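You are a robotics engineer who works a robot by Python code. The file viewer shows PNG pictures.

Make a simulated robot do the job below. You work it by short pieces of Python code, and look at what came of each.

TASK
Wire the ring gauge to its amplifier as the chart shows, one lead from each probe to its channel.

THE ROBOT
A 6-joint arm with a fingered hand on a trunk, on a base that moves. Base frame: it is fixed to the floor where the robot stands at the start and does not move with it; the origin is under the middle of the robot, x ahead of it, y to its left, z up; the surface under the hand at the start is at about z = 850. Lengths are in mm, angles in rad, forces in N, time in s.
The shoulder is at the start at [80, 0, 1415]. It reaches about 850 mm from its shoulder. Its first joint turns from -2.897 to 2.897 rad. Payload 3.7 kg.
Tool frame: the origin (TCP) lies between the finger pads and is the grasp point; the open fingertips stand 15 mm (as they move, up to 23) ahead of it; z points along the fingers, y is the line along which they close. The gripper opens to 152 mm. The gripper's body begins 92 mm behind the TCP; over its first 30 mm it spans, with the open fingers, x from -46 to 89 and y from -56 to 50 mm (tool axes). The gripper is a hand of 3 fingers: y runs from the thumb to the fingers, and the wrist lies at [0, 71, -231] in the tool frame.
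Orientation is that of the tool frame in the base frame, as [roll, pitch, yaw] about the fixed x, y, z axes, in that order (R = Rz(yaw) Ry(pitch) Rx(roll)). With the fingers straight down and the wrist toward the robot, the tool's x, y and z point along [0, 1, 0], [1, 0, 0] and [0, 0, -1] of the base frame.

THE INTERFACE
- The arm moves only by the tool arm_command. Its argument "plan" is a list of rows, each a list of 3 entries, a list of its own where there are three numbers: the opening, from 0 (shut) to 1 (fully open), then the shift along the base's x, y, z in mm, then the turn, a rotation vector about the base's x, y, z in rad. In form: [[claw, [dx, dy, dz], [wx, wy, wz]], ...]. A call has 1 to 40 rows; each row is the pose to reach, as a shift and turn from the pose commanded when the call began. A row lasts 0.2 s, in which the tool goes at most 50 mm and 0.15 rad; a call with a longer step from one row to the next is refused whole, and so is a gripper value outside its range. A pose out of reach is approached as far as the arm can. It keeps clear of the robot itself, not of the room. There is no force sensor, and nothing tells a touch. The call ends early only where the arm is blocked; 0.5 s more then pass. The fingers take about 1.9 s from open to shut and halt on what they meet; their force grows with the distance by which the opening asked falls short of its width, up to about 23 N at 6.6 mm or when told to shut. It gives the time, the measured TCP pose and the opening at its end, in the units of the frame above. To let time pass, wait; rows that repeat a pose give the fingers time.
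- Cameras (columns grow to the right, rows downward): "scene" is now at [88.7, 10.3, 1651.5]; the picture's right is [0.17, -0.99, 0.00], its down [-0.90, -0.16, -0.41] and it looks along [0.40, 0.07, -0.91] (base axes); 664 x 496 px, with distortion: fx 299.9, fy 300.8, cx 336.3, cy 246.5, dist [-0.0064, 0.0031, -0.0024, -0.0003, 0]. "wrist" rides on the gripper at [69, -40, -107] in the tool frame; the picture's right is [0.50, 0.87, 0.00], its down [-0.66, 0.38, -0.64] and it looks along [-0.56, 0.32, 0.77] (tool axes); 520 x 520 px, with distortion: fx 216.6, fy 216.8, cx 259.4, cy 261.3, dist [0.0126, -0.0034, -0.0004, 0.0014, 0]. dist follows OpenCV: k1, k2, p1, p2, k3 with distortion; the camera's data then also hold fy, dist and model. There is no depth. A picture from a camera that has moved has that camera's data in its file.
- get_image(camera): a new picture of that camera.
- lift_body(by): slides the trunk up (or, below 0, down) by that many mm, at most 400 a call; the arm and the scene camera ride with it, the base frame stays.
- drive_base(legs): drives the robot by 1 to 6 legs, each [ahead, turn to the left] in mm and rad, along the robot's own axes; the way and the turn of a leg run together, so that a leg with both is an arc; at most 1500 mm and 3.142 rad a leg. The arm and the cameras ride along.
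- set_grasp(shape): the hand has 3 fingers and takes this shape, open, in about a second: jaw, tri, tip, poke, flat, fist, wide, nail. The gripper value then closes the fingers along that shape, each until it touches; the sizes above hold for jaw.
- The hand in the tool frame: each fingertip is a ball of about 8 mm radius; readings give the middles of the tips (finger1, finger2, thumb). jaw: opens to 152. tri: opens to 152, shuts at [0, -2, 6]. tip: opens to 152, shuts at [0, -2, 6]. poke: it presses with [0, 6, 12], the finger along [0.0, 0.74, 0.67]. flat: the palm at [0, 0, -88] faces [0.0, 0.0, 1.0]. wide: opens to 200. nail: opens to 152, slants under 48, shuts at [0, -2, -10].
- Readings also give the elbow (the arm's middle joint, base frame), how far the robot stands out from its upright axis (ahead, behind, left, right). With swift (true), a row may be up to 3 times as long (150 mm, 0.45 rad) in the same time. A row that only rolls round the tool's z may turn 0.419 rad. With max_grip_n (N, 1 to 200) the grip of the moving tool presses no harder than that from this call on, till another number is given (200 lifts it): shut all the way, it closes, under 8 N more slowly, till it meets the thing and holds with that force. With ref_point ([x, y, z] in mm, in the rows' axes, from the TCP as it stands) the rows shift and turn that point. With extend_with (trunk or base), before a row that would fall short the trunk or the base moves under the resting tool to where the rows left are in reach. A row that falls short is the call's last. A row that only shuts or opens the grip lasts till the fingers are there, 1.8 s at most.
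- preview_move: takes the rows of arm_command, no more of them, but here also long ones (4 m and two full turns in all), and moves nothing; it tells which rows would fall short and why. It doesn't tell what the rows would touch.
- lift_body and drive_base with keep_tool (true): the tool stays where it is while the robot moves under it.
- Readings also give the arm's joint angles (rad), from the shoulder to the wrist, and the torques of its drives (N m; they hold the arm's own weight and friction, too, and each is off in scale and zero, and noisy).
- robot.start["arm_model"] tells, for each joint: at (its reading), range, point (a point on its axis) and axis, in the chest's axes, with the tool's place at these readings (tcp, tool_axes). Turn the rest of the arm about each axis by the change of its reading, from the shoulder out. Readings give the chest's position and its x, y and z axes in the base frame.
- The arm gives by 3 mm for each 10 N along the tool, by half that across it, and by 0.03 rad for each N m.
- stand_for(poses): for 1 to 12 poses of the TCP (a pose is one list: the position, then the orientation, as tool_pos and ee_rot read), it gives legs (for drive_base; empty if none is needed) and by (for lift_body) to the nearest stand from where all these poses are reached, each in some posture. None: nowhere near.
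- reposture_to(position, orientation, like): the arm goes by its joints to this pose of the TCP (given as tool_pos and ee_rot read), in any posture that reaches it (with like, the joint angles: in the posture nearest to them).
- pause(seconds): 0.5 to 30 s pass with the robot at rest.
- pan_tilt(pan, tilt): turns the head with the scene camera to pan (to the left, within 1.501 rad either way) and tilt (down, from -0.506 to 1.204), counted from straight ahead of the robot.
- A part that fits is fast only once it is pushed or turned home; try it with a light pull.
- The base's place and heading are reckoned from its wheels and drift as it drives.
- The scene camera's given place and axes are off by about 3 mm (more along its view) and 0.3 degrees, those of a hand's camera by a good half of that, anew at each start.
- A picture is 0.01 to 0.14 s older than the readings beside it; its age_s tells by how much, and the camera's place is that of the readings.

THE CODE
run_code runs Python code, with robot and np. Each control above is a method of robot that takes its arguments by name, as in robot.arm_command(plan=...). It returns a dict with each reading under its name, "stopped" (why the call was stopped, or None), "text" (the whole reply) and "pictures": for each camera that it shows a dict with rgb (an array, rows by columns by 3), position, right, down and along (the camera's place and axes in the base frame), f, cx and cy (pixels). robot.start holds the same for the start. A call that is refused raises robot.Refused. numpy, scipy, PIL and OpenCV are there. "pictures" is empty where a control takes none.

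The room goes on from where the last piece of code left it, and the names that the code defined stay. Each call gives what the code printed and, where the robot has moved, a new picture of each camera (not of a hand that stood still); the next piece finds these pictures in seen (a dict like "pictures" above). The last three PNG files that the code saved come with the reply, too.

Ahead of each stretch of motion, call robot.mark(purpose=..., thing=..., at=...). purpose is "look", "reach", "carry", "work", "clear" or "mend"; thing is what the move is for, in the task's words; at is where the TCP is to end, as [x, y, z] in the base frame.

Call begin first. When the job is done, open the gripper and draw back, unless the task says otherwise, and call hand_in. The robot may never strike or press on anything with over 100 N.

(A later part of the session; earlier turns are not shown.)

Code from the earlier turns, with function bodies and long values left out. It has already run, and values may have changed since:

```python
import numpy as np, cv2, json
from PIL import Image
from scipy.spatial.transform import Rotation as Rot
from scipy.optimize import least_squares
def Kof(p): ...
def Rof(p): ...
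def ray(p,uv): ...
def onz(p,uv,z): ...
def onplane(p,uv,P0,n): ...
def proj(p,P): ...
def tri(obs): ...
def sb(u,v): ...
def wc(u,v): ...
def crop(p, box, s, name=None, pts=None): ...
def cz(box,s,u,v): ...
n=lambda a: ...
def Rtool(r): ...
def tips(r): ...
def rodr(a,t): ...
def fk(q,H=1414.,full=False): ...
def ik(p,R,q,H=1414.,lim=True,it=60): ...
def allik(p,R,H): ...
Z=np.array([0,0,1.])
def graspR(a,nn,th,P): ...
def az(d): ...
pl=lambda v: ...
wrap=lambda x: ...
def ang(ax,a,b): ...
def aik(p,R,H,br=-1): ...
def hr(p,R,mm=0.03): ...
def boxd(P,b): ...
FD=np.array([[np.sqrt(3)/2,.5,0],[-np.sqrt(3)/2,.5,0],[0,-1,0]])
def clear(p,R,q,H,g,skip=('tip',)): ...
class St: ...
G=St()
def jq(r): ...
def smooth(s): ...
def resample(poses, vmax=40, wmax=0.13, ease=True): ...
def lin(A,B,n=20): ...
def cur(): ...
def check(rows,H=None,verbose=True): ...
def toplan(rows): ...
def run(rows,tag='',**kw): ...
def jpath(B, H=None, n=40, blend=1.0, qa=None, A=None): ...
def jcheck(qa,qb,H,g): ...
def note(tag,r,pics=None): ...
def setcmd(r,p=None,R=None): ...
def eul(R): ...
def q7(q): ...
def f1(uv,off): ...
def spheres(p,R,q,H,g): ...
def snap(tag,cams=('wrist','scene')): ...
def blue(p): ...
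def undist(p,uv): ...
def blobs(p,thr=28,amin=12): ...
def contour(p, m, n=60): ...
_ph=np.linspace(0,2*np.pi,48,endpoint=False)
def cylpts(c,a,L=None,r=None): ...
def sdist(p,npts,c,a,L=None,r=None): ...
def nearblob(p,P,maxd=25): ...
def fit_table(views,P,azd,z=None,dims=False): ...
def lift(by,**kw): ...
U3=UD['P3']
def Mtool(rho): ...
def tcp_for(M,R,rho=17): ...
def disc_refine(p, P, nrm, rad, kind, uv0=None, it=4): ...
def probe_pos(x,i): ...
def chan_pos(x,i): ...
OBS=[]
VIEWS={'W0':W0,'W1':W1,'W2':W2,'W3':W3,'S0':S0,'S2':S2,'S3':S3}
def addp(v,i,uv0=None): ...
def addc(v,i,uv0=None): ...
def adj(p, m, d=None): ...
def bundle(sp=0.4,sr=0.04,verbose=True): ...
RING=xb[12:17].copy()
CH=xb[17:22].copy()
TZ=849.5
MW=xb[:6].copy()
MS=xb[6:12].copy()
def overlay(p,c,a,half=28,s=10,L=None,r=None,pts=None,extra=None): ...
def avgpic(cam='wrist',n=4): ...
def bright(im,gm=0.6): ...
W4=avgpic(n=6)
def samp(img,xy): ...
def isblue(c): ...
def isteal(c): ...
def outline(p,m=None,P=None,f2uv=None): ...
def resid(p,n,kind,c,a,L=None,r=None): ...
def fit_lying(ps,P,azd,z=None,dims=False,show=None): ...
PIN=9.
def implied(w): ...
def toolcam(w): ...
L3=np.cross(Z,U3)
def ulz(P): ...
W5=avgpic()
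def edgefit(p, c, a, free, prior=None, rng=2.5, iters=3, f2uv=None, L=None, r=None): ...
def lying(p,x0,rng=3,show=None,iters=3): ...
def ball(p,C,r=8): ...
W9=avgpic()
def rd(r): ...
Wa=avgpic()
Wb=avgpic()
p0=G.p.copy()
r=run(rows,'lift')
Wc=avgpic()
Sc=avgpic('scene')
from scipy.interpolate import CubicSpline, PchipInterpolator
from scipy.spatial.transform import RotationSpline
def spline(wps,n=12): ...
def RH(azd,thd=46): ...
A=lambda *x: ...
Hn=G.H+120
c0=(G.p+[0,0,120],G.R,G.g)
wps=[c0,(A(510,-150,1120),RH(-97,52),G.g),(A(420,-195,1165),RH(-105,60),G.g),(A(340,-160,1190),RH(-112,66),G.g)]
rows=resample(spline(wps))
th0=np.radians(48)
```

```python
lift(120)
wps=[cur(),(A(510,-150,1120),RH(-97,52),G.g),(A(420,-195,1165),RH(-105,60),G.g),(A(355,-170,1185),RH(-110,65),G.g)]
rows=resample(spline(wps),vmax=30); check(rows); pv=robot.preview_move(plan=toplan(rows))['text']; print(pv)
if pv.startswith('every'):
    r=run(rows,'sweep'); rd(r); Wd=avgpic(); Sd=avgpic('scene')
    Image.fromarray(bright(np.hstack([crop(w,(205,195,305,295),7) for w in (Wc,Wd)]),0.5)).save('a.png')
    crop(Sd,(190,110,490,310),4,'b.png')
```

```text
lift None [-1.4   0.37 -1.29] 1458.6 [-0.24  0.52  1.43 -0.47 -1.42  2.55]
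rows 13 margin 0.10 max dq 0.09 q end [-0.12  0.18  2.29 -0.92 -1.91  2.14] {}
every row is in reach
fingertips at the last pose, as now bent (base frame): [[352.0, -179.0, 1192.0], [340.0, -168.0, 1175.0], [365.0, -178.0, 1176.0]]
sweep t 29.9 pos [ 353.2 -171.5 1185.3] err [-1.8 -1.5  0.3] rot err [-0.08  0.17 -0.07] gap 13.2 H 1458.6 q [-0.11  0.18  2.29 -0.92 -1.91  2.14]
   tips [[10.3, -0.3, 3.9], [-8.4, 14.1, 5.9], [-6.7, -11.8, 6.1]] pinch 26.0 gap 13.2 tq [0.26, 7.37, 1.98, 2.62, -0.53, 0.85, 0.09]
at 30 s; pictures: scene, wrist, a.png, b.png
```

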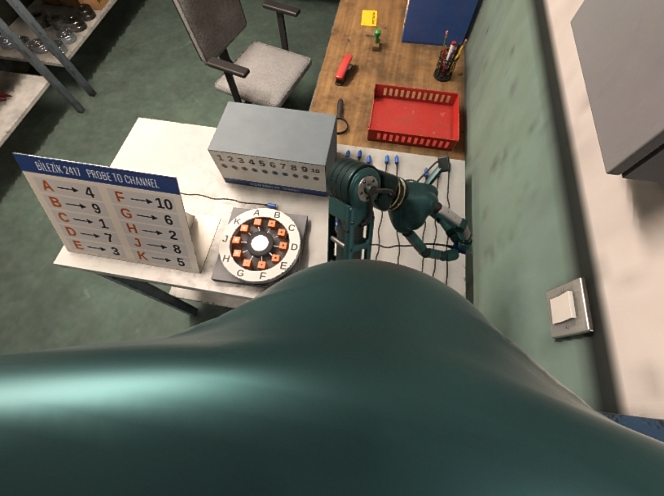

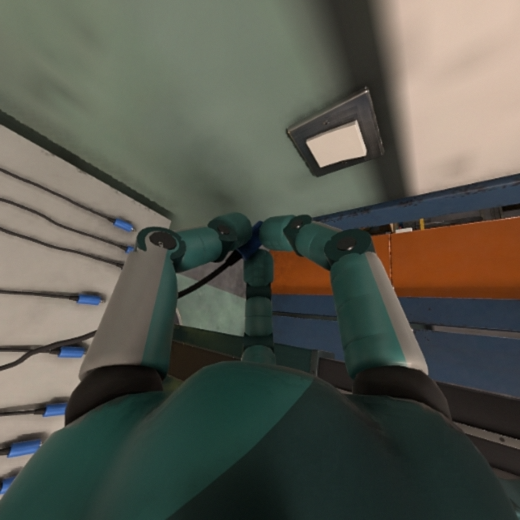

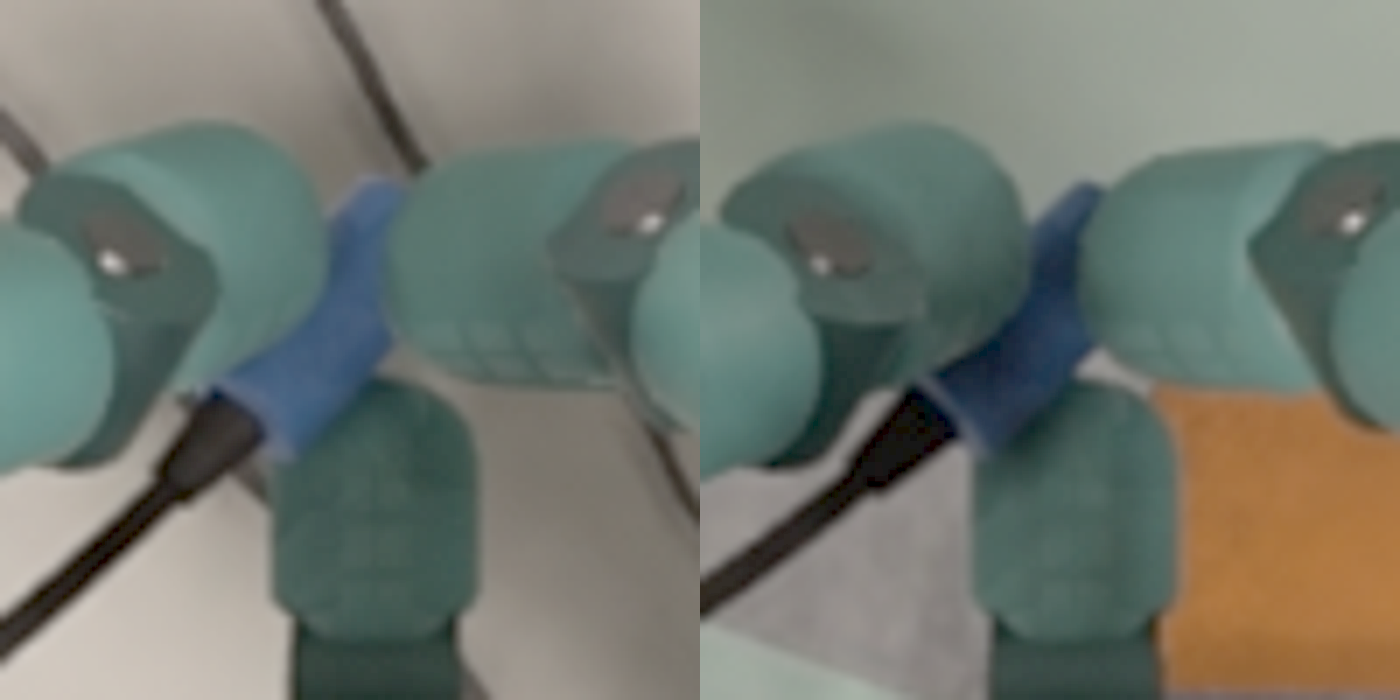

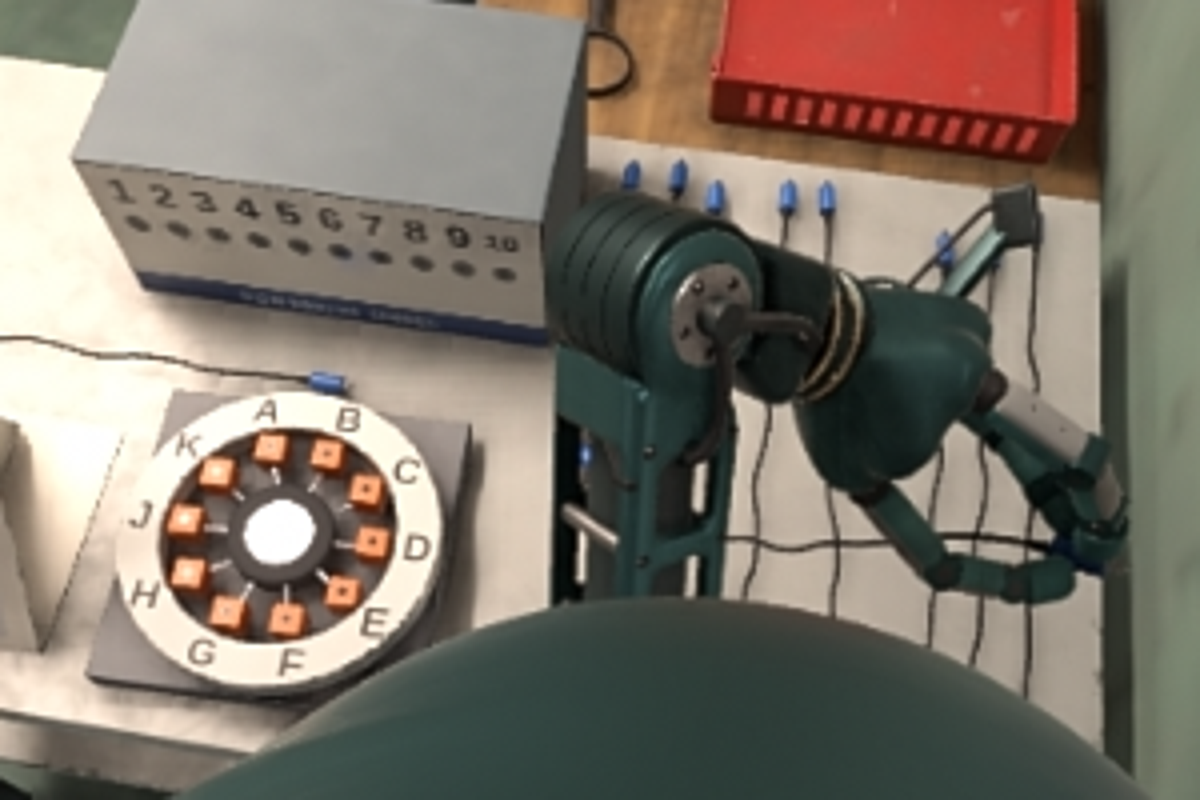

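```python
VIEWS['S4']=Sd
def addall(v,kinds='pc',tol=1.2,minq=3):
    p=adj(VIEWS[v],MW if v[0]=='W' else MS); n=0
    for kd in kinds:
        for i in range(10):
            P=probe_pos(RING,i) if kd=='p' else chan_pos(CH,i)
            if (P-p['position'])@p['along']<30: continue
            uv,q=disc_refine(p,P,Z if kd=='p' else -az(CH[4]),7.5 if kd=='p' else 12,'probe' if kd=='p' else 'chan')
            if uv is not None and q>minq and np.linalg.norm(uv-proj(p,P))<tol: OBS.append((v,kd,i,uv)); n+=1
    return n
print(addall('S4'), onz(adj(Sd,MS),cz((190,110),4,585,455),856))
RA=graspR(az(0.3),Z,np.radians(46),'P3')
wps=[cur(),(A(410,-120,1110),RH(-85,55),G.g),(A(470,-10,1040),RH(-45,48),G.g),(A(515,120,995),RH(-12,46),G.g),(A(535,195,965),RA,G.g)]
rows=resample(spline(wps),vmax=32); mm,dq,_=check(rows); pv=robot.preview_move(plan=toplan(rows))['text']; print(pv)
if pv.startswith('every') and mm>0.02:
    r=run(rows,'to amp'); rd(r); We=avgpic(); Se=avgpic('scene')
    Image.fromarray(bright(np.hstack([crop(w,(205,195,305,295),7) for w in (Wd,We)]),0.5)).save('a.png')
    crop(Se,(190,110,490,310),4,'b.png')
```

```text
14 [530.66  85.19 856.  ]
rows 18 margin 0.12 max dq 0.11 q end [-0.4   0.13  1.67  0.42 -1.24  1.17] {'gauge': (58, 'knuck', 17)}
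every row is in reach
fingertips at the last pose, as now bent (base frame): [[544.0, 194.0, 969.0], [533.0, 180.0, 955.0], [534.0, 206.0, 956.0]]
to amp t 34.2 pos [535.5 195.5 965.7] err [0.5 0.5 0.7] rot err [ 0.2   0.06 -0.06] gap 12.8 H 1458.6 q [-0.4   0.13  1.68  0.43 -1.24  1.17]
   tips [[9.9, 0.7, 3.8], [-8.4, 14.1, 5.9], [-6.7, -11.8, 6.1]] pinch 26.0 gap 12.8 tq [0.99, 8.01, 1.83, 4.6, 0.6, 1.08, 0.03]
at 35 s; pictures: scene, wrist, a.png, b.png
```

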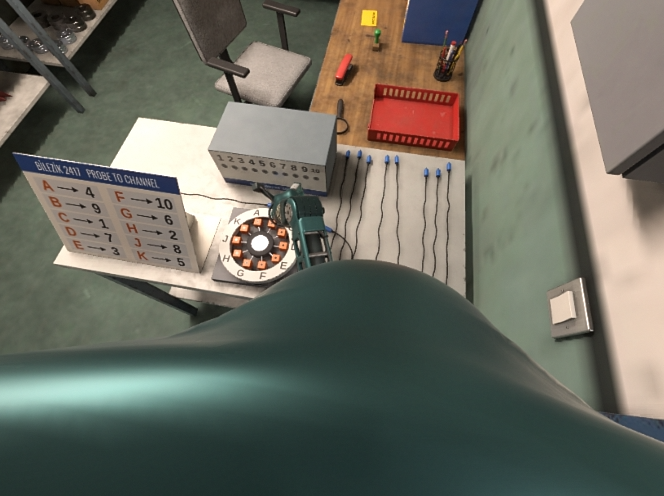

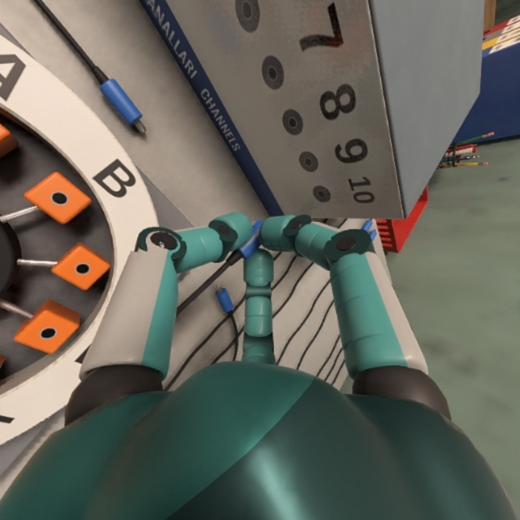

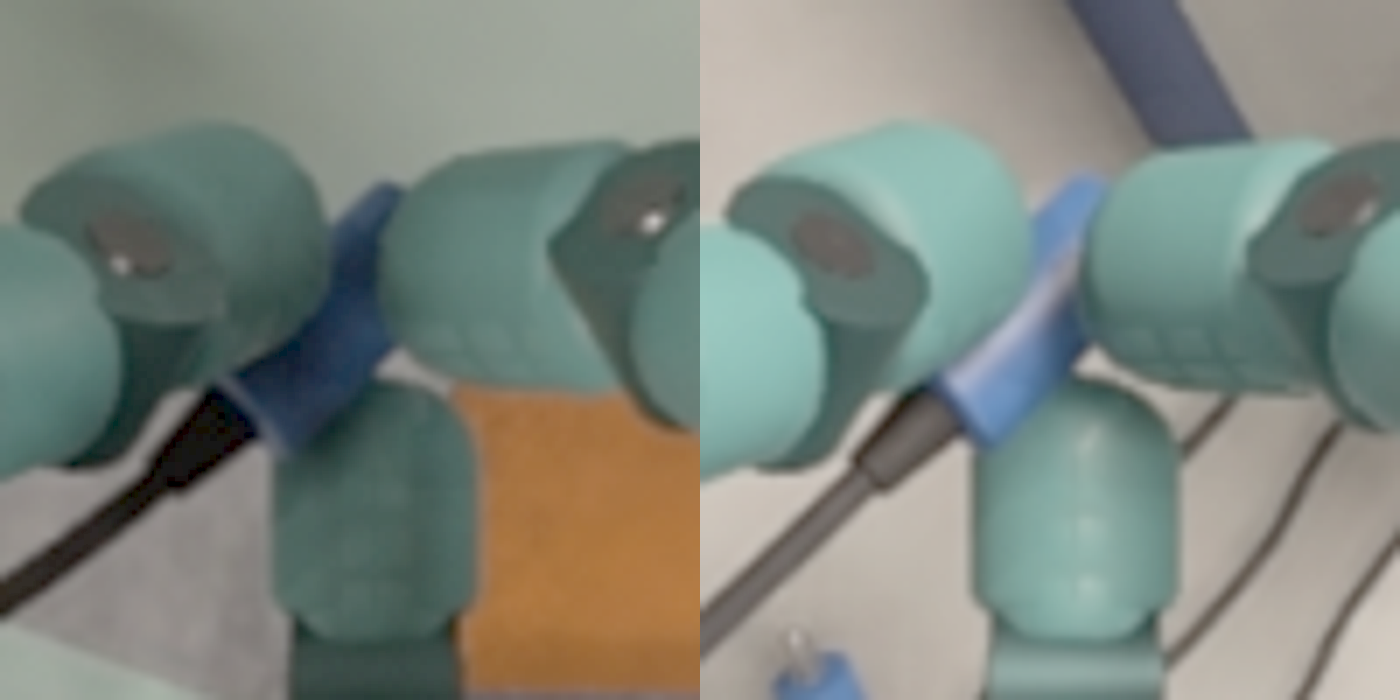

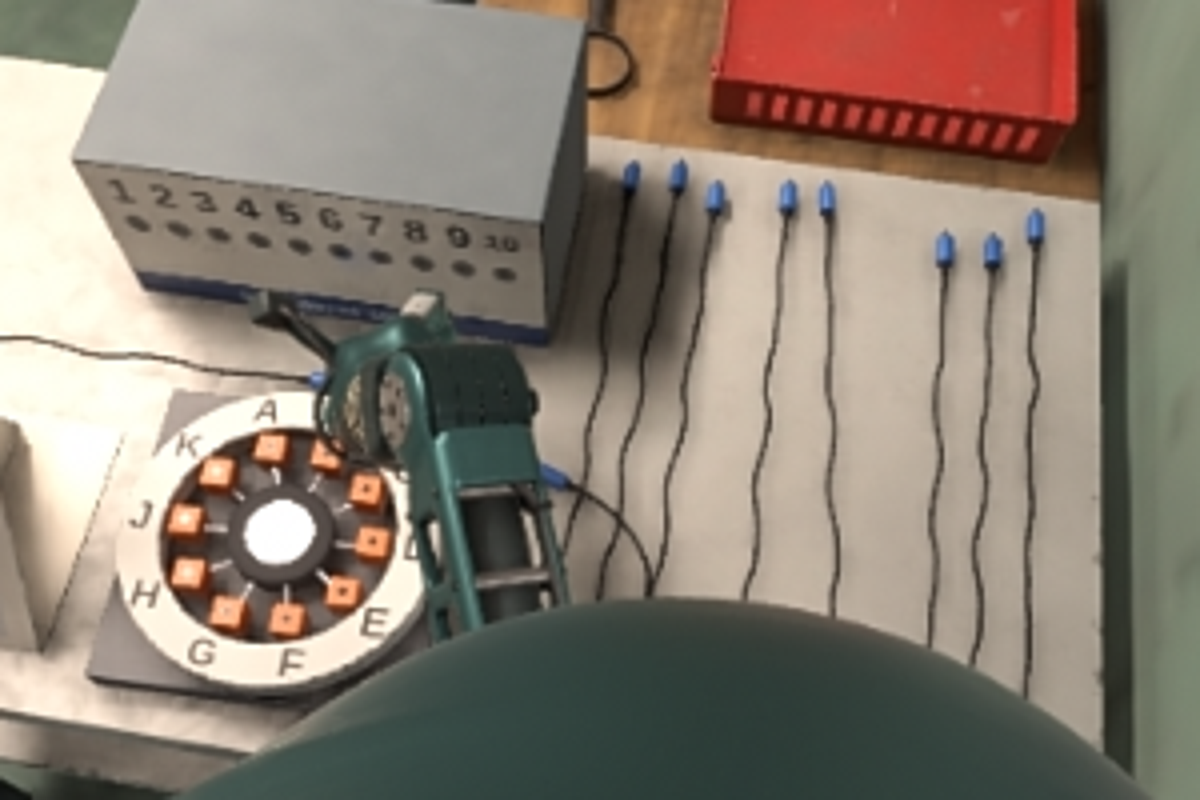

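```python
VIEWS['W5']=We; VIEWS['S5']=Se
print(addall('W5',tol=5),addall('S5'))
print([(o[1],o[2],(o[3]-proj(adj(We,MW),probe_pos(RING,o[2]) if o[1]=='p' else chan_pos(CH,o[2]))).round(1)) for o in OBS if o[0]=='W5'])
a=crop(We,(80,60,160,150),10); b=crop(We,(230,0,345,215),4.186)
Image.fromarray(np.hstack([a,b[:900] if b.shape[0]>=900 else np.pad(b,((0,900-b.shape[0]),(0,0),(0,0)))])).save('a.png')
crop(We,(250,50,320,140),12,'b.png')
```

```text
7 14
[('p', 1, array([-0.4, -4. ])), ('p', 2, array([-0.5, -3.6])), ('p', 3, array([-0.7, -3.5])), ('c', 6, array([-0.2, -4.4])), ('c', 7, array([-0.1, -3.6])), ('c', 8, array([ 0.1, -3.1])), ('c', 9, array([ 0.1, -2.7]))]
at 35 s; pictures: a.png, b.png
```

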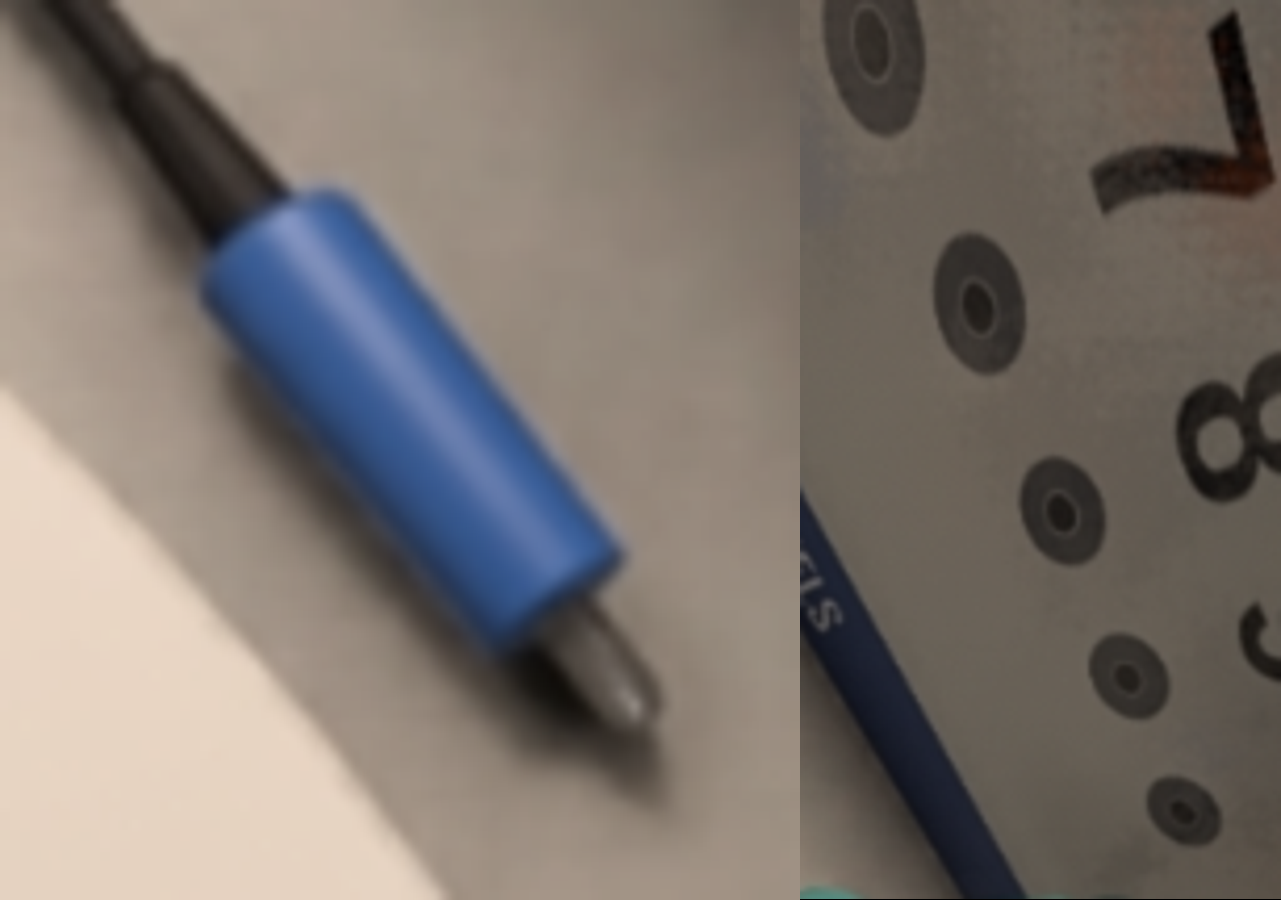

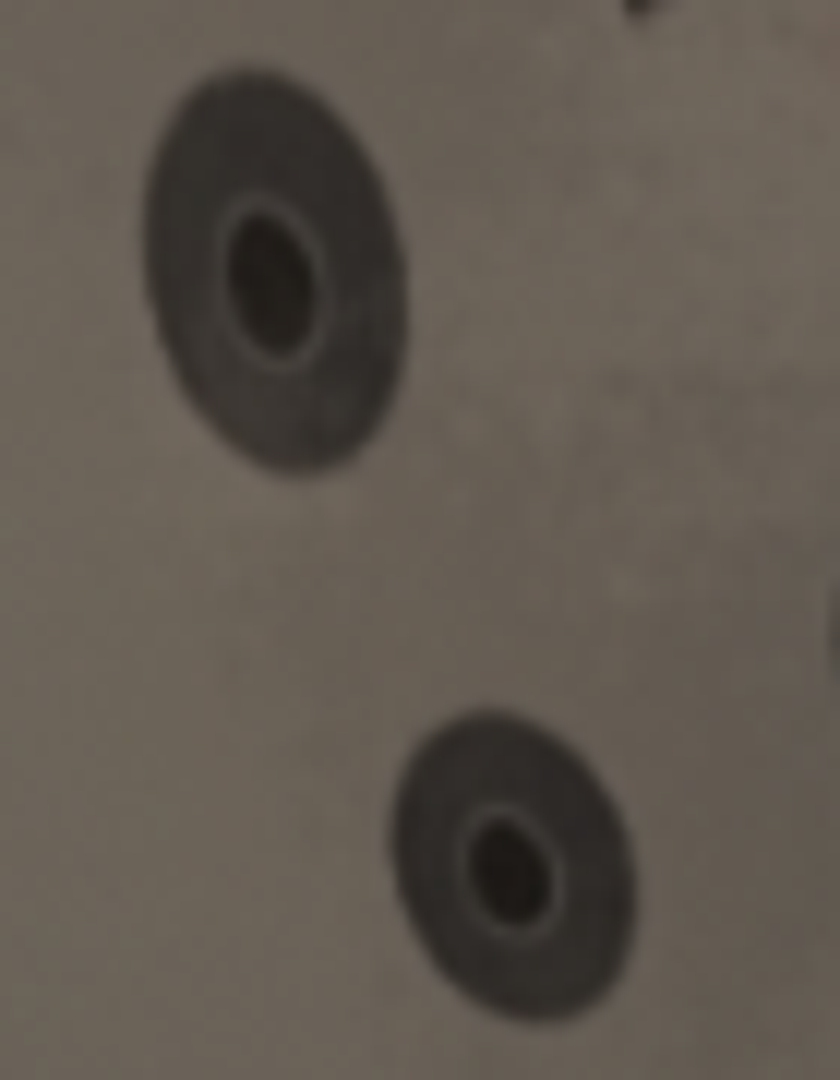

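```python
SHP=np.array([25.5,6.6,4.0,2.6,10.])   # body length, radius, boot radii, boot length
def frame_of(a):
    e1=np.cross(a,[0.31,0.52,0.79]); e1/=np.linalg.norm(e1); return e1,np.cross(a,e1)
def part_pts(c,a,shp,part):
    e1,e2=frame_of(a); ring=np.outer(np.cos(_ph),e1)+np.outer(np.sin(_ph),e2); L,r,b1,b2,bl=shp; ch=0.7
    if part==0: prof=[(L/2,r-ch),(L/2-ch,r),(-L/2+ch,r),(-L/2,r-ch)]
    elif part==1: prof=[(-L/2,b1),(-L/2-bl,b2)]
    else: prof=[(L/2,2.3),(L/2+PIN-2.5,2.3),(L/2+PIN,1.0)]
    return np.vstack([c+a*s+ring*rr for s,rr in prof])
def hull2(q):
    h=q[cv2.convexHull(q.astype(np.float32),returnPoints=False)[:,0]]
    e=np.roll(h,-1,0)-h; k=np.linalg.norm(e,axis=1)>1e-9; h,e=h[k],e[k]; nn=np.c_[e[:,1],-e[:,0]]; nn/=np.linalg.norm(nn,axis=1)[:,None]
    if ((h-h.mean(0))*nn).sum()<0: nn=-nn
    return h,nn
def hdist(p,npts,P):
    Q=(P-p['position'])@Rof(p); h,nn=hull2(Q[:,:2]/Q[:,2:]); return ((npts@nn.T)-(h*nn).sum(1)).max(1)*p['f']
def edges(p,c,a,shp,rng=2.0,boot=True,f2=None):
    img=p['rgb'].astype(float); out=[]
    H=[hull2(proj(p,part_pts(c,a,shp,k))) for k in (0,1)]
    inside=lambda P,k,m: ((P@H[k][1].T)-(H[k][0]*H[k][1]).sum(1)).max(1)<m
    ax=proj(p,c+a)-proj(p,c); ax/=np.linalg.norm(ax); bend=proj(p,c-a*(shp[0]/2+shp[4])); sc=p['f']/((c-p['position'])@p['along'])
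    for k in ((0,1) if boot else (0,)):
        h=np.vstack([H[k][0],H[k][0][:1]]); s=np.r_[0,np.cumsum(np.linalg.norm(np.diff(h,axis=0),axis=1))]; t=np.arange(0,s[-1],0.8)
        P=np.c_[np.interp(t,s,h[:,0]),np.interp(t,s,h[:,1])]; T=np.roll(P,-1,0)-np.roll(P,1,0); T/=np.linalg.norm(T,axis=1)[:,None]; N=np.c_[T[:,1],-T[:,0]]
        if ((P-P.mean(0))*N).sum()<0: N=-N
        ok=~inside(P,1-k,1.5)
        if k==1: ok&=(np.abs(N@ax)<0.5)&((P-bend)@ax>1.5)
        P,N=P[ok],N[ok]; ss=np.arange(-rng-2.5,rng+2.51,0.25)
        if not len(P): continue
        cols=samp(img,P[:,None,:]+ss[None,:,None]*N[:,None,:])
        for P0,N0,col in zip(P,N,cols):
            lc=np.sqrt(col+4); gr=np.linalg.norm(lc[4:]-lc[:-4],axis=1); cand=[j for j in range(8,len(gr)-8) if gr[j]>=gr[j-1] and gr[j]>gr[j+1] and gr[j]>0.55]
            best=None
            for j in cand:
                ci=col[max(j-6,0):j-2].mean(0); co=col[j+7:j+11].mean(0)
                if k==0:
                    if isblue(ci)<0.2 or isblue(co)>isblue(ci)-0.15: continue
                elif ci.mean()>0.8*co.mean() or isteal(ci)>0.1 or isblue(ci)>0.15: continue
                q=P0+N0*(ss[j+2]+0.25*0.5*(gr[j-1]-gr[j+1])/(gr[j-1]-2*gr[j]+gr[j+1]))
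                occ=isteal(co)>0.13 and isblue(co)<0.3
                if occ and f2 is not None and abs(q[0]-f2[0])<16 and q[1]>f2[1]-15 and N0@np.array([.7,.7])>0.0: occ=False
                if occ: continue
                sc_=gr[j]/(1+(ss[j+2]/rng)**2)
                if best is None or sc_>best[0]: best=(sc_,q)
            if best is not None: out.append((best[1][0],best[1][1],k))
    return np.array(out).reshape(-1,3)
def eres(p,E,n,c,a,shp):
    e=np.zeros(len(E))
    for k in (0,1):
        m=E[:,2]==k
        if m.any(): e[m]=hdist(p,n[m],part_pts(c,a,shp,k))
    return e
def pfit(p,fn,x0,prior,rngs=(3,1.5,1.2),boot=True,f2=None,shp=None):
    x=np.array(x0,float); shp=SHP if shp is None else shp
    for rng in rngs:
        E=edges(p,*fn(x),shp,rng,boot,f2)
        if len(E)<8: return x,9.,E
        n=undist(p,E[:,:2])
        s=least_squares(lambda x:np.r_[eres(p,E,n,*fn(x),shp)/0.2*0.5,prior(x)],x,loss='soft_l1',f_scale=0.7); x=s.x
    G.cov=np.linalg.pinv(s.jac.T@s.jac); e=eres(p,E,n,*fn(x),shp)
    return x,1.48*np.median(np.abs(e)),E
def ov(p,c,a,E=None,half=36,s=7,extra=None,gm=0.6):
    uv=proj(p,c); box=(int(uv[0]-half),int(uv[1]-half),int(uv[0]-half)+2*half,int(uv[1]-half)+2*half)
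    im=bright(crop(p,box,s),gm); T=lambda q:np.round((np.atleast_2d(q)-box[:2]+.5)*s-.5).astype(np.int32)
    for k in range(3): cv2.polylines(im,[cv2.convexHull(T(proj(p,part_pts(c,a,SHP,k))))],True,(255,255,0) if k<2 else (255,0,255),1)
    if E is not None:
        for t in T(E[:,:2]): cv2.circle(im,tuple(int(z) for z in t),1,(255,0,0),-1)
    if extra is not None:
        for t in T(proj(p,extra)): cv2.circle(im,tuple(int(z) for z in t),2,(0,255,0),-1)
    return im
def lying(p,x0,rngs=(4,2,1.2),f2=None,boot=True):
    fn=lambda x:(np.array([x[0],x[1],TZ+SHP[1]]),az(x[2]))
    x,e,E=pfit(p,fn,x0,lambda x:(x-np.array(x0))/[10,10,15],rngs,boot=boot,f2=f2); return x,e,E,ov(p,*fn(x),E)
VIEWS.update(W4=W4,W6=W5,W9=W9)
PLG={'XR':([600.4,-19.5,-90],['W2','W4','W6']),'XR2':([600.6,-20.3,-91],['W9']),'Y':([562,303.6,-89],['W0','W1','W5']),'XL':([599,456.5,90],['W0']),
 'n1':([333.8,92,181],['W1','W2']),'n2':([341,55.3,180],['W1','W2'])}
POBS=[];ims=[]
for k,(x0,vs) in PLG.items():
    for v in vs:
        p=adj(VIEWS[v],MW); x0_=list(x0)
        if v=='W5': x0_[:2]=onz(p,(121,101),856)[:2]
        x,e,E,im=lying(p,x0_); POBS.append((v,k,E,undist(p,E[:,:2]))); ims.append(im); print(k,v,x,round(e,2),len(E))
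Image.fromarray(np.vstack([np.hstack(ims[:3]),np.hstack(ims[3:6]),np.hstack(ims[6:9])])).save('a.png')
```

```text
XR W2 [600.02 -18.76 -89.63] 0.21 72
XR W4 [600.61 -18.42 -88.61] 0.28 95
XR W6 [601.49 -20.13 -89.59] 0.52 125
XR2 W9 [600.65 -20.3  -89.83] 0.39 121
Y W0 [560.02 304.07 -89.61] 0.16 76
Y W1 [563.05 303.87 -89.95] 0.28 92
Y W5 [562.5  304.37 -89.24] 0.22 173
XL W0 [596.66 454.93  89.83] 0.17 136
n1 W1 [337.1   93.34 180.84] 0.25 78
n1 W2 [336.49  91.76 181.13] 0.21 36
n2 W1 [344.02  56.91 180.7 ] 0.28 71
n2 W2 [342.23  55.84 184.97] 0.49 36
at 35 s; pictures: a.png
```

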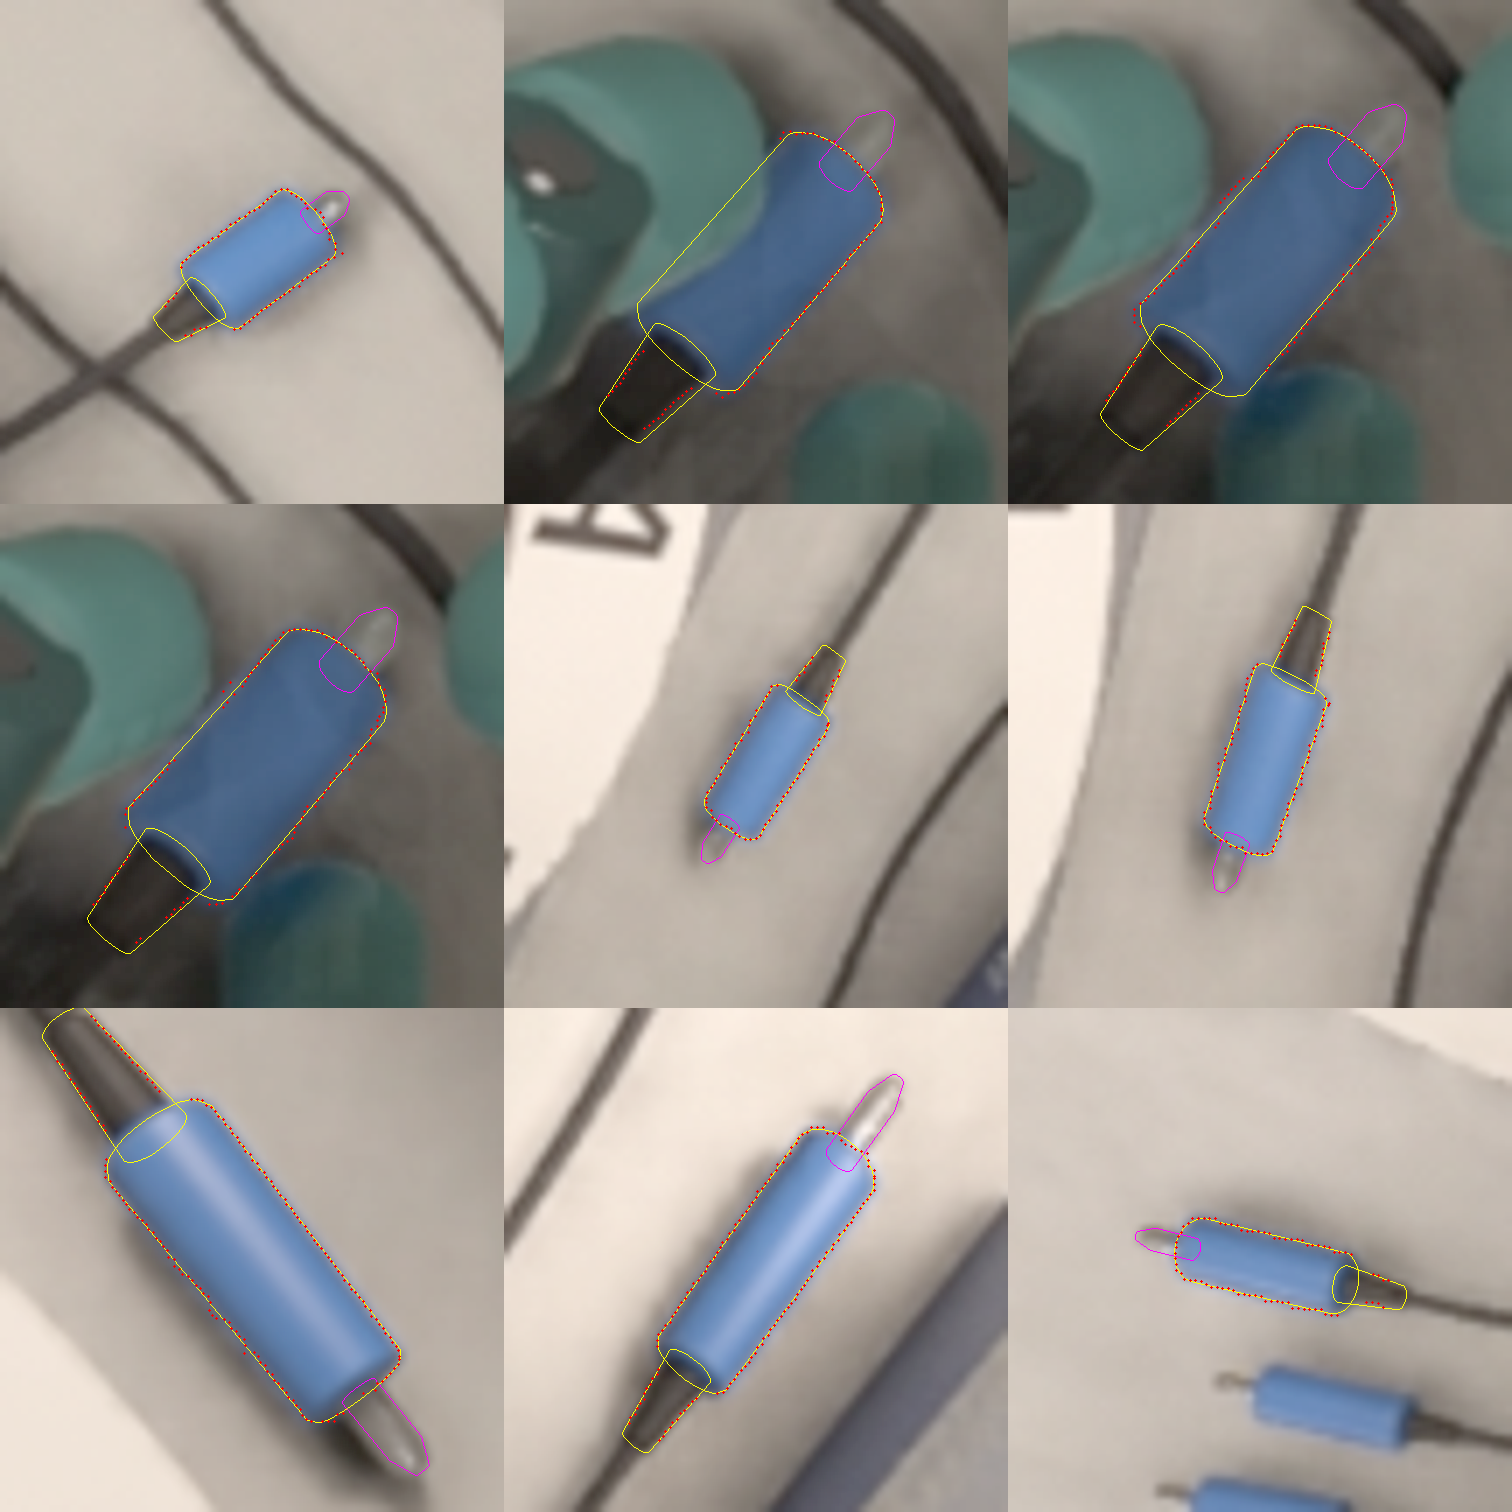

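```python
def bundle(sp=0.6,sr=0.05,verbose=True,fixshape=False):
    vn=sorted({o[0] for o in OBS}|{o[0] for o in POBS}); pn=sorted({o[1] for o in POBS})
    x0=np.r_[MW,MS,RING,CH,TZ,SHP[:4],np.zeros(6*len(vn)),np.concatenate([PLG[k][0] for k in pn])]; o=27
    byv={v:[b for b in OBS if b[0]==v] for v in vn}
    def unpack(x):
        V={v:adj(VIEWS[v],x[:6] if v[0]=='W' else x[6:12],x[o+6*i:o+6+6*i]) for i,v in enumerate(vn)}
        return V,dict(zip(pn,x[o+6*len(vn):].reshape(-1,3)))
    def f(x,det=False):
        V,Pp=unpack(x); res=[]; shp=np.r_[x[23:27],10]
        for v in vn:
            oo=byv[v]
            if oo:
                P=[probe_pos(x[12:17],b[2]) if b[1]=='p' else chan_pos(x[17:22],b[2]) for b in oo]
                e=np.atleast_2d(proj(V[v],P))-np.array([b[3] for b in oo]); res.append(e.ravel()/0.12)
                if det: print(v,'rms',np.sqrt((e**2).mean()).round(2),[(b[1],b[2],ee.round(1).tolist()) for b,ee in zip(oo,e) if np.abs(ee).max()>0.4],end='; ')
        for v,k,E,n in POBS:
            e=eres(V[v],E,n,np.array([Pp[k][0],Pp[k][1],x[22]+x[24]]),az(Pp[k][2]),shp); res.append(e/0.2*np.sqrt(6/len(e)))
            if det: print(v,k,'mad',(1.48*np.median(np.abs(e))).round(2),end='; ')
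        res+=[x[:3]/1.5,x[3:6]/0.17,x[6:9]/3,x[9:12]/0.3,(x[o:o+6*len(vn)].reshape(-1,6)/np.array([sp]*3+[sr]*3)).ravel()]
        return np.concatenate(res)
    s=least_squares(f,x0,loss='soft_l1',f_scale=2.5,max_nfev=15); x=s.x
    sd=np.sqrt(np.diag(np.linalg.pinv(s.jac.T@s.jac)))
    if verbose:
        f(x,True); print('\ncost',s.cost,'\nwrist',x[:6],sd[:6],'\nscene',x[6:12],sd[6:12],'\nring',x[12:17],sd[12:17],'\nchan',x[17:22],sd[17:22],'\ntable,shape',x[22:27],sd[22:27]); print(unpack(x)[1]); print(dict(zip(vn,x[o:o+6*len(vn)].reshape(-1,6))))
    return x,unpack(x)
import time; t0=time.time()
xb,(VB,PB)=bundle(); print(time.time()-t0)
```

```text
S0 rms 0.01 []; S2 rms 0.09 []; S3 rms 0.09 []; S4 rms 0.08 []; S5 rms 0.08 []; W0 rms 0.08 []; W1 rms 0.06 []; W2 rms 0.0 []; W5 rms 0.05 []; W2 XR mad 0.17; W4 XR mad 0.27; W6 XR mad 0.55; W9 XR2 mad 0.37; W0 Y mad 0.19; W1 Y mad 0.27; W5 Y mad 0.19; W0 XL mad 0.17; W1 n1 mad 0.26; W2 n1 mad 0.24; W1 n2 mad 0.26; W2 n2 mad 0.39; 
cost 134.2921881607877 
wrist [ 1.29  1.34 -3.12 -0.1  -0.04  0.04] [0.55 0.53 1.17 0.06 0.06 0.1 ] 
scene [ 1.93  2.4   7.22 -0.05 -0.12  0.14] [1.51 1.78 2.34 0.11 0.09 0.1 ] 
ring [413.79 294.76 895.45  69.92  20.24] [0.55 0.64 1.11 0.18 0.1 ] 
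chan [627.17 309.6  943.49  32.02   0.09] [0.56 0.74 1.08 0.09 0.1 ] 
table,shape [849.72  26.16   6.69   3.61   2.48] [1.11 0.23 0.04 0.16 0.15]
{'XL': array([599.92, 455.68,  89.62]), 'XR': array([600.01, -18.36, -89.46]), 'XR2': array([599.42, -19.52, -90.05]), 'Y': array([562.52, 304.27, -89.66]), 'n1': array([335.44,  93.4 , 181.17]), 'n2': array([342.08,  57.1 , 181.99])}
{'S0': array([-0.07, -0.03, -0.06, -0.  ,  0.01, -0.  ]), 'S2': array([-0.01, -0.04, -0.02, -0.  ,  0.  , -0.01]), 'S3': array([ 0.16,  0.25, -0.  ,  0.02,  0.01, -0.02]), 'S4': array([-0.02, -0.13, -0.1 , -0.  , -0.01,  0.01]), 'S5': array([-0.04, -0.12, -0.04, -0.  , -0.01,  0.01]), 'W0': array([ 0.92,  0.34,  0.63, -0.02, -0.02, -0.  ]), 'W1': array([-1.08,  0.08, -0.66,  0.01,  0.04,  0.03]), 'W2': array([-0.03, -0.01,  0.33,  0.  ,  0.01, -0.01]), 'W4': array([ 0.65, -0.55,  0.05, -0.01, -0.01,  0.  ]), 'W5': array([-0.08, -0.49,  0.62,  0.01, -0.02, -0.03]), 'W6': array([-0.42,  0.74, -0.5 ,  0.02,  0.  , -0.01]), 'W9': array([ 0.  ,  0.  , -0.22,  0.  , -0.  ,  0.  ])}
16.556674242019653
at 35 s; pictures: none, as the robot has not moved
```

```python
def take(xb):
    global MW,MS,RING,CH,TZ
    MW=xb[:6].copy(); MS=xb[6:12].copy(); RING=xb[12:17].copy(); CH=xb[17:22].copy(); TZ=xb[22]
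take(xb); SHP=np.array([26.1,6.65,3.6,2.5,10.]); PL=26.1; PR=6.65; PIN=8.5
B3=np.array([U3,L3,Z]).T
def hand_ca(x):
    # x: back (pinch line to body centre along the axis), lateral, offset from the pinch line toward the top finger, tilt, yaw
    t,y=np.radians(x[3]),np.radians(x[4]); a=np.array([np.cos(t)*np.cos(y),np.sin(y),np.sin(t)*np.cos(y)]); nn=np.array([np.sin(t),0,-np.cos(t)])
    M=np.array([-7.9,x[1],6.0]); return B3@(M+nn*x[2]+a*x[0]),B3@a
def inhand(W,r=None,x0=(7,0,-3,46,0),sig=(3,0.7,2,8,3),rngs=(3.5,2,1.2,1.2),lat=None):
    p=toolcam(W); x0=np.array(x0,float)
    if lat is None:
        t=np.array((G.r if r is None else r)['fingertips']); lat=0.866*(t[1]@FD[1]-t[2]@FD[2])/2*0.7
    xp=x0.copy(); xp[1]=lat; xp[4]=0; f2=proj(p,FD[1]*15.8+[0,0,6])
    x,e,E=pfit(p,hand_ca,x0,lambda x:(x-xp)/np.array(sig),rngs,f2=f2); c,a=hand_ca(x)
    return x,e,c,a,ov(p,c,a,E,half=36,s=7)
ims=[]
for W in (Wa,Wb,Wc,Wd,We):
    x,e,c,a,im=inhand(W); ims.append(im); print(x,round(e,2),np.sqrt(np.diag(G.cov)),'tip',ulz(c+a*(PL/2+PIN)))
x,e,c,a,im=inhand(We,sig=(3,5,5,8,10)); ims.append(im); print('free',x,round(e,2),np.sqrt(np.diag(G.cov)),'tip',ulz(c+a*(PL/2+PIN)))
Image.fromarray(np.vstack([np.hstack(ims[:3]),np.hstack(ims[3:6])])).save('a.png')
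```

```text
[ 5.79  0.95 -2.02 41.06 -1.24] 0.18 [0.3  0.42 0.68 3.29 1.8 ] tip [11.38  0.36 25.47]
[ 5.95  0.92 -2.77 40.48 -1.75] 0.2 [0.4  0.45 0.76 3.6  2.01] tip [11.21  0.08 25.95]
[ 5.97  0.98 -3.19 39.96 -1.03] 0.23 [0.44 0.43 0.73 3.8  2.11] tip [11.15  0.49 26.12]
[ 8.45  0.53 -2.84 48.84  6.73] 0.21 [0.47 0.6  1.06 3.24 1.67] tip [ 9.57  4.05 30.3 ]
[ 9.39  0.19 -2.63 52.48  7.03] 0.19 [0.57 0.73 1.26 2.12 1.18] tip [ 8.72  3.97 31.95]
free [ 8.77 -0.62 -1.27 54.61  8.22] 0.22 [0.54 0.52 0.87 1.56 0.73] tip [ 8.45  3.72 31.2 ]
at 35 s; pictures: a.png
```

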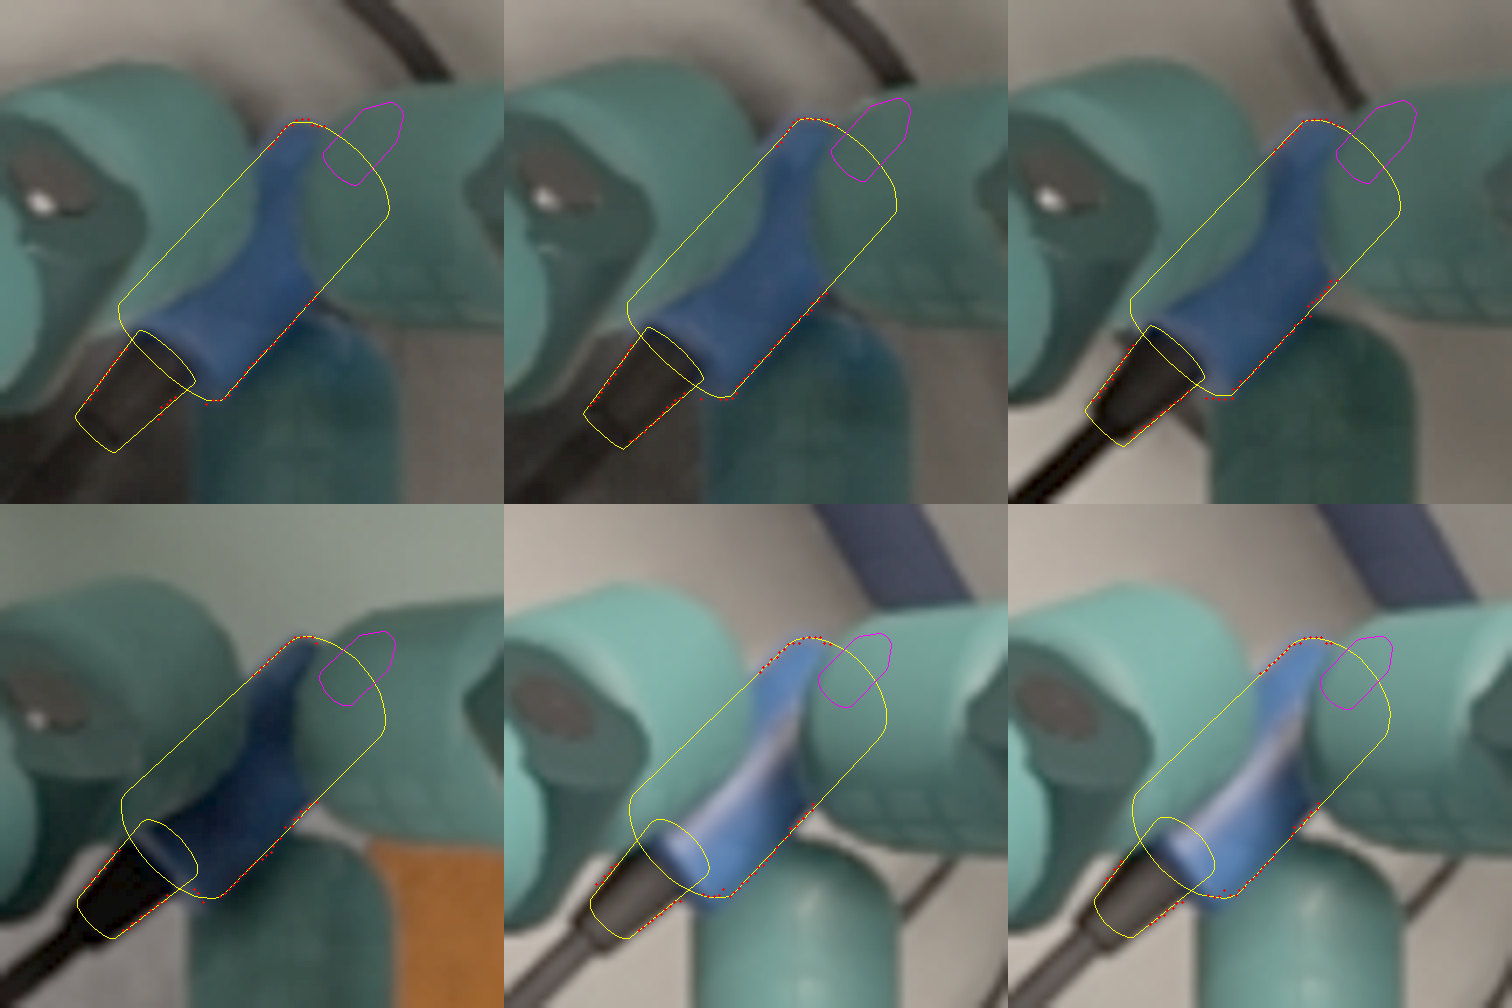

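```python
Image.fromarray(np.vstack([np.hstack([bright(crop(w,(220,212,276,272),12),0.5) for w in (W9,Wc)]),np.hstack([bright(crop(w,(220,212,276,272),12),g_) for w,g_ in ((Wd,.4),(We,.7))])])).save('a.png')
```

```text
at 35 s; pictures: a.png
```

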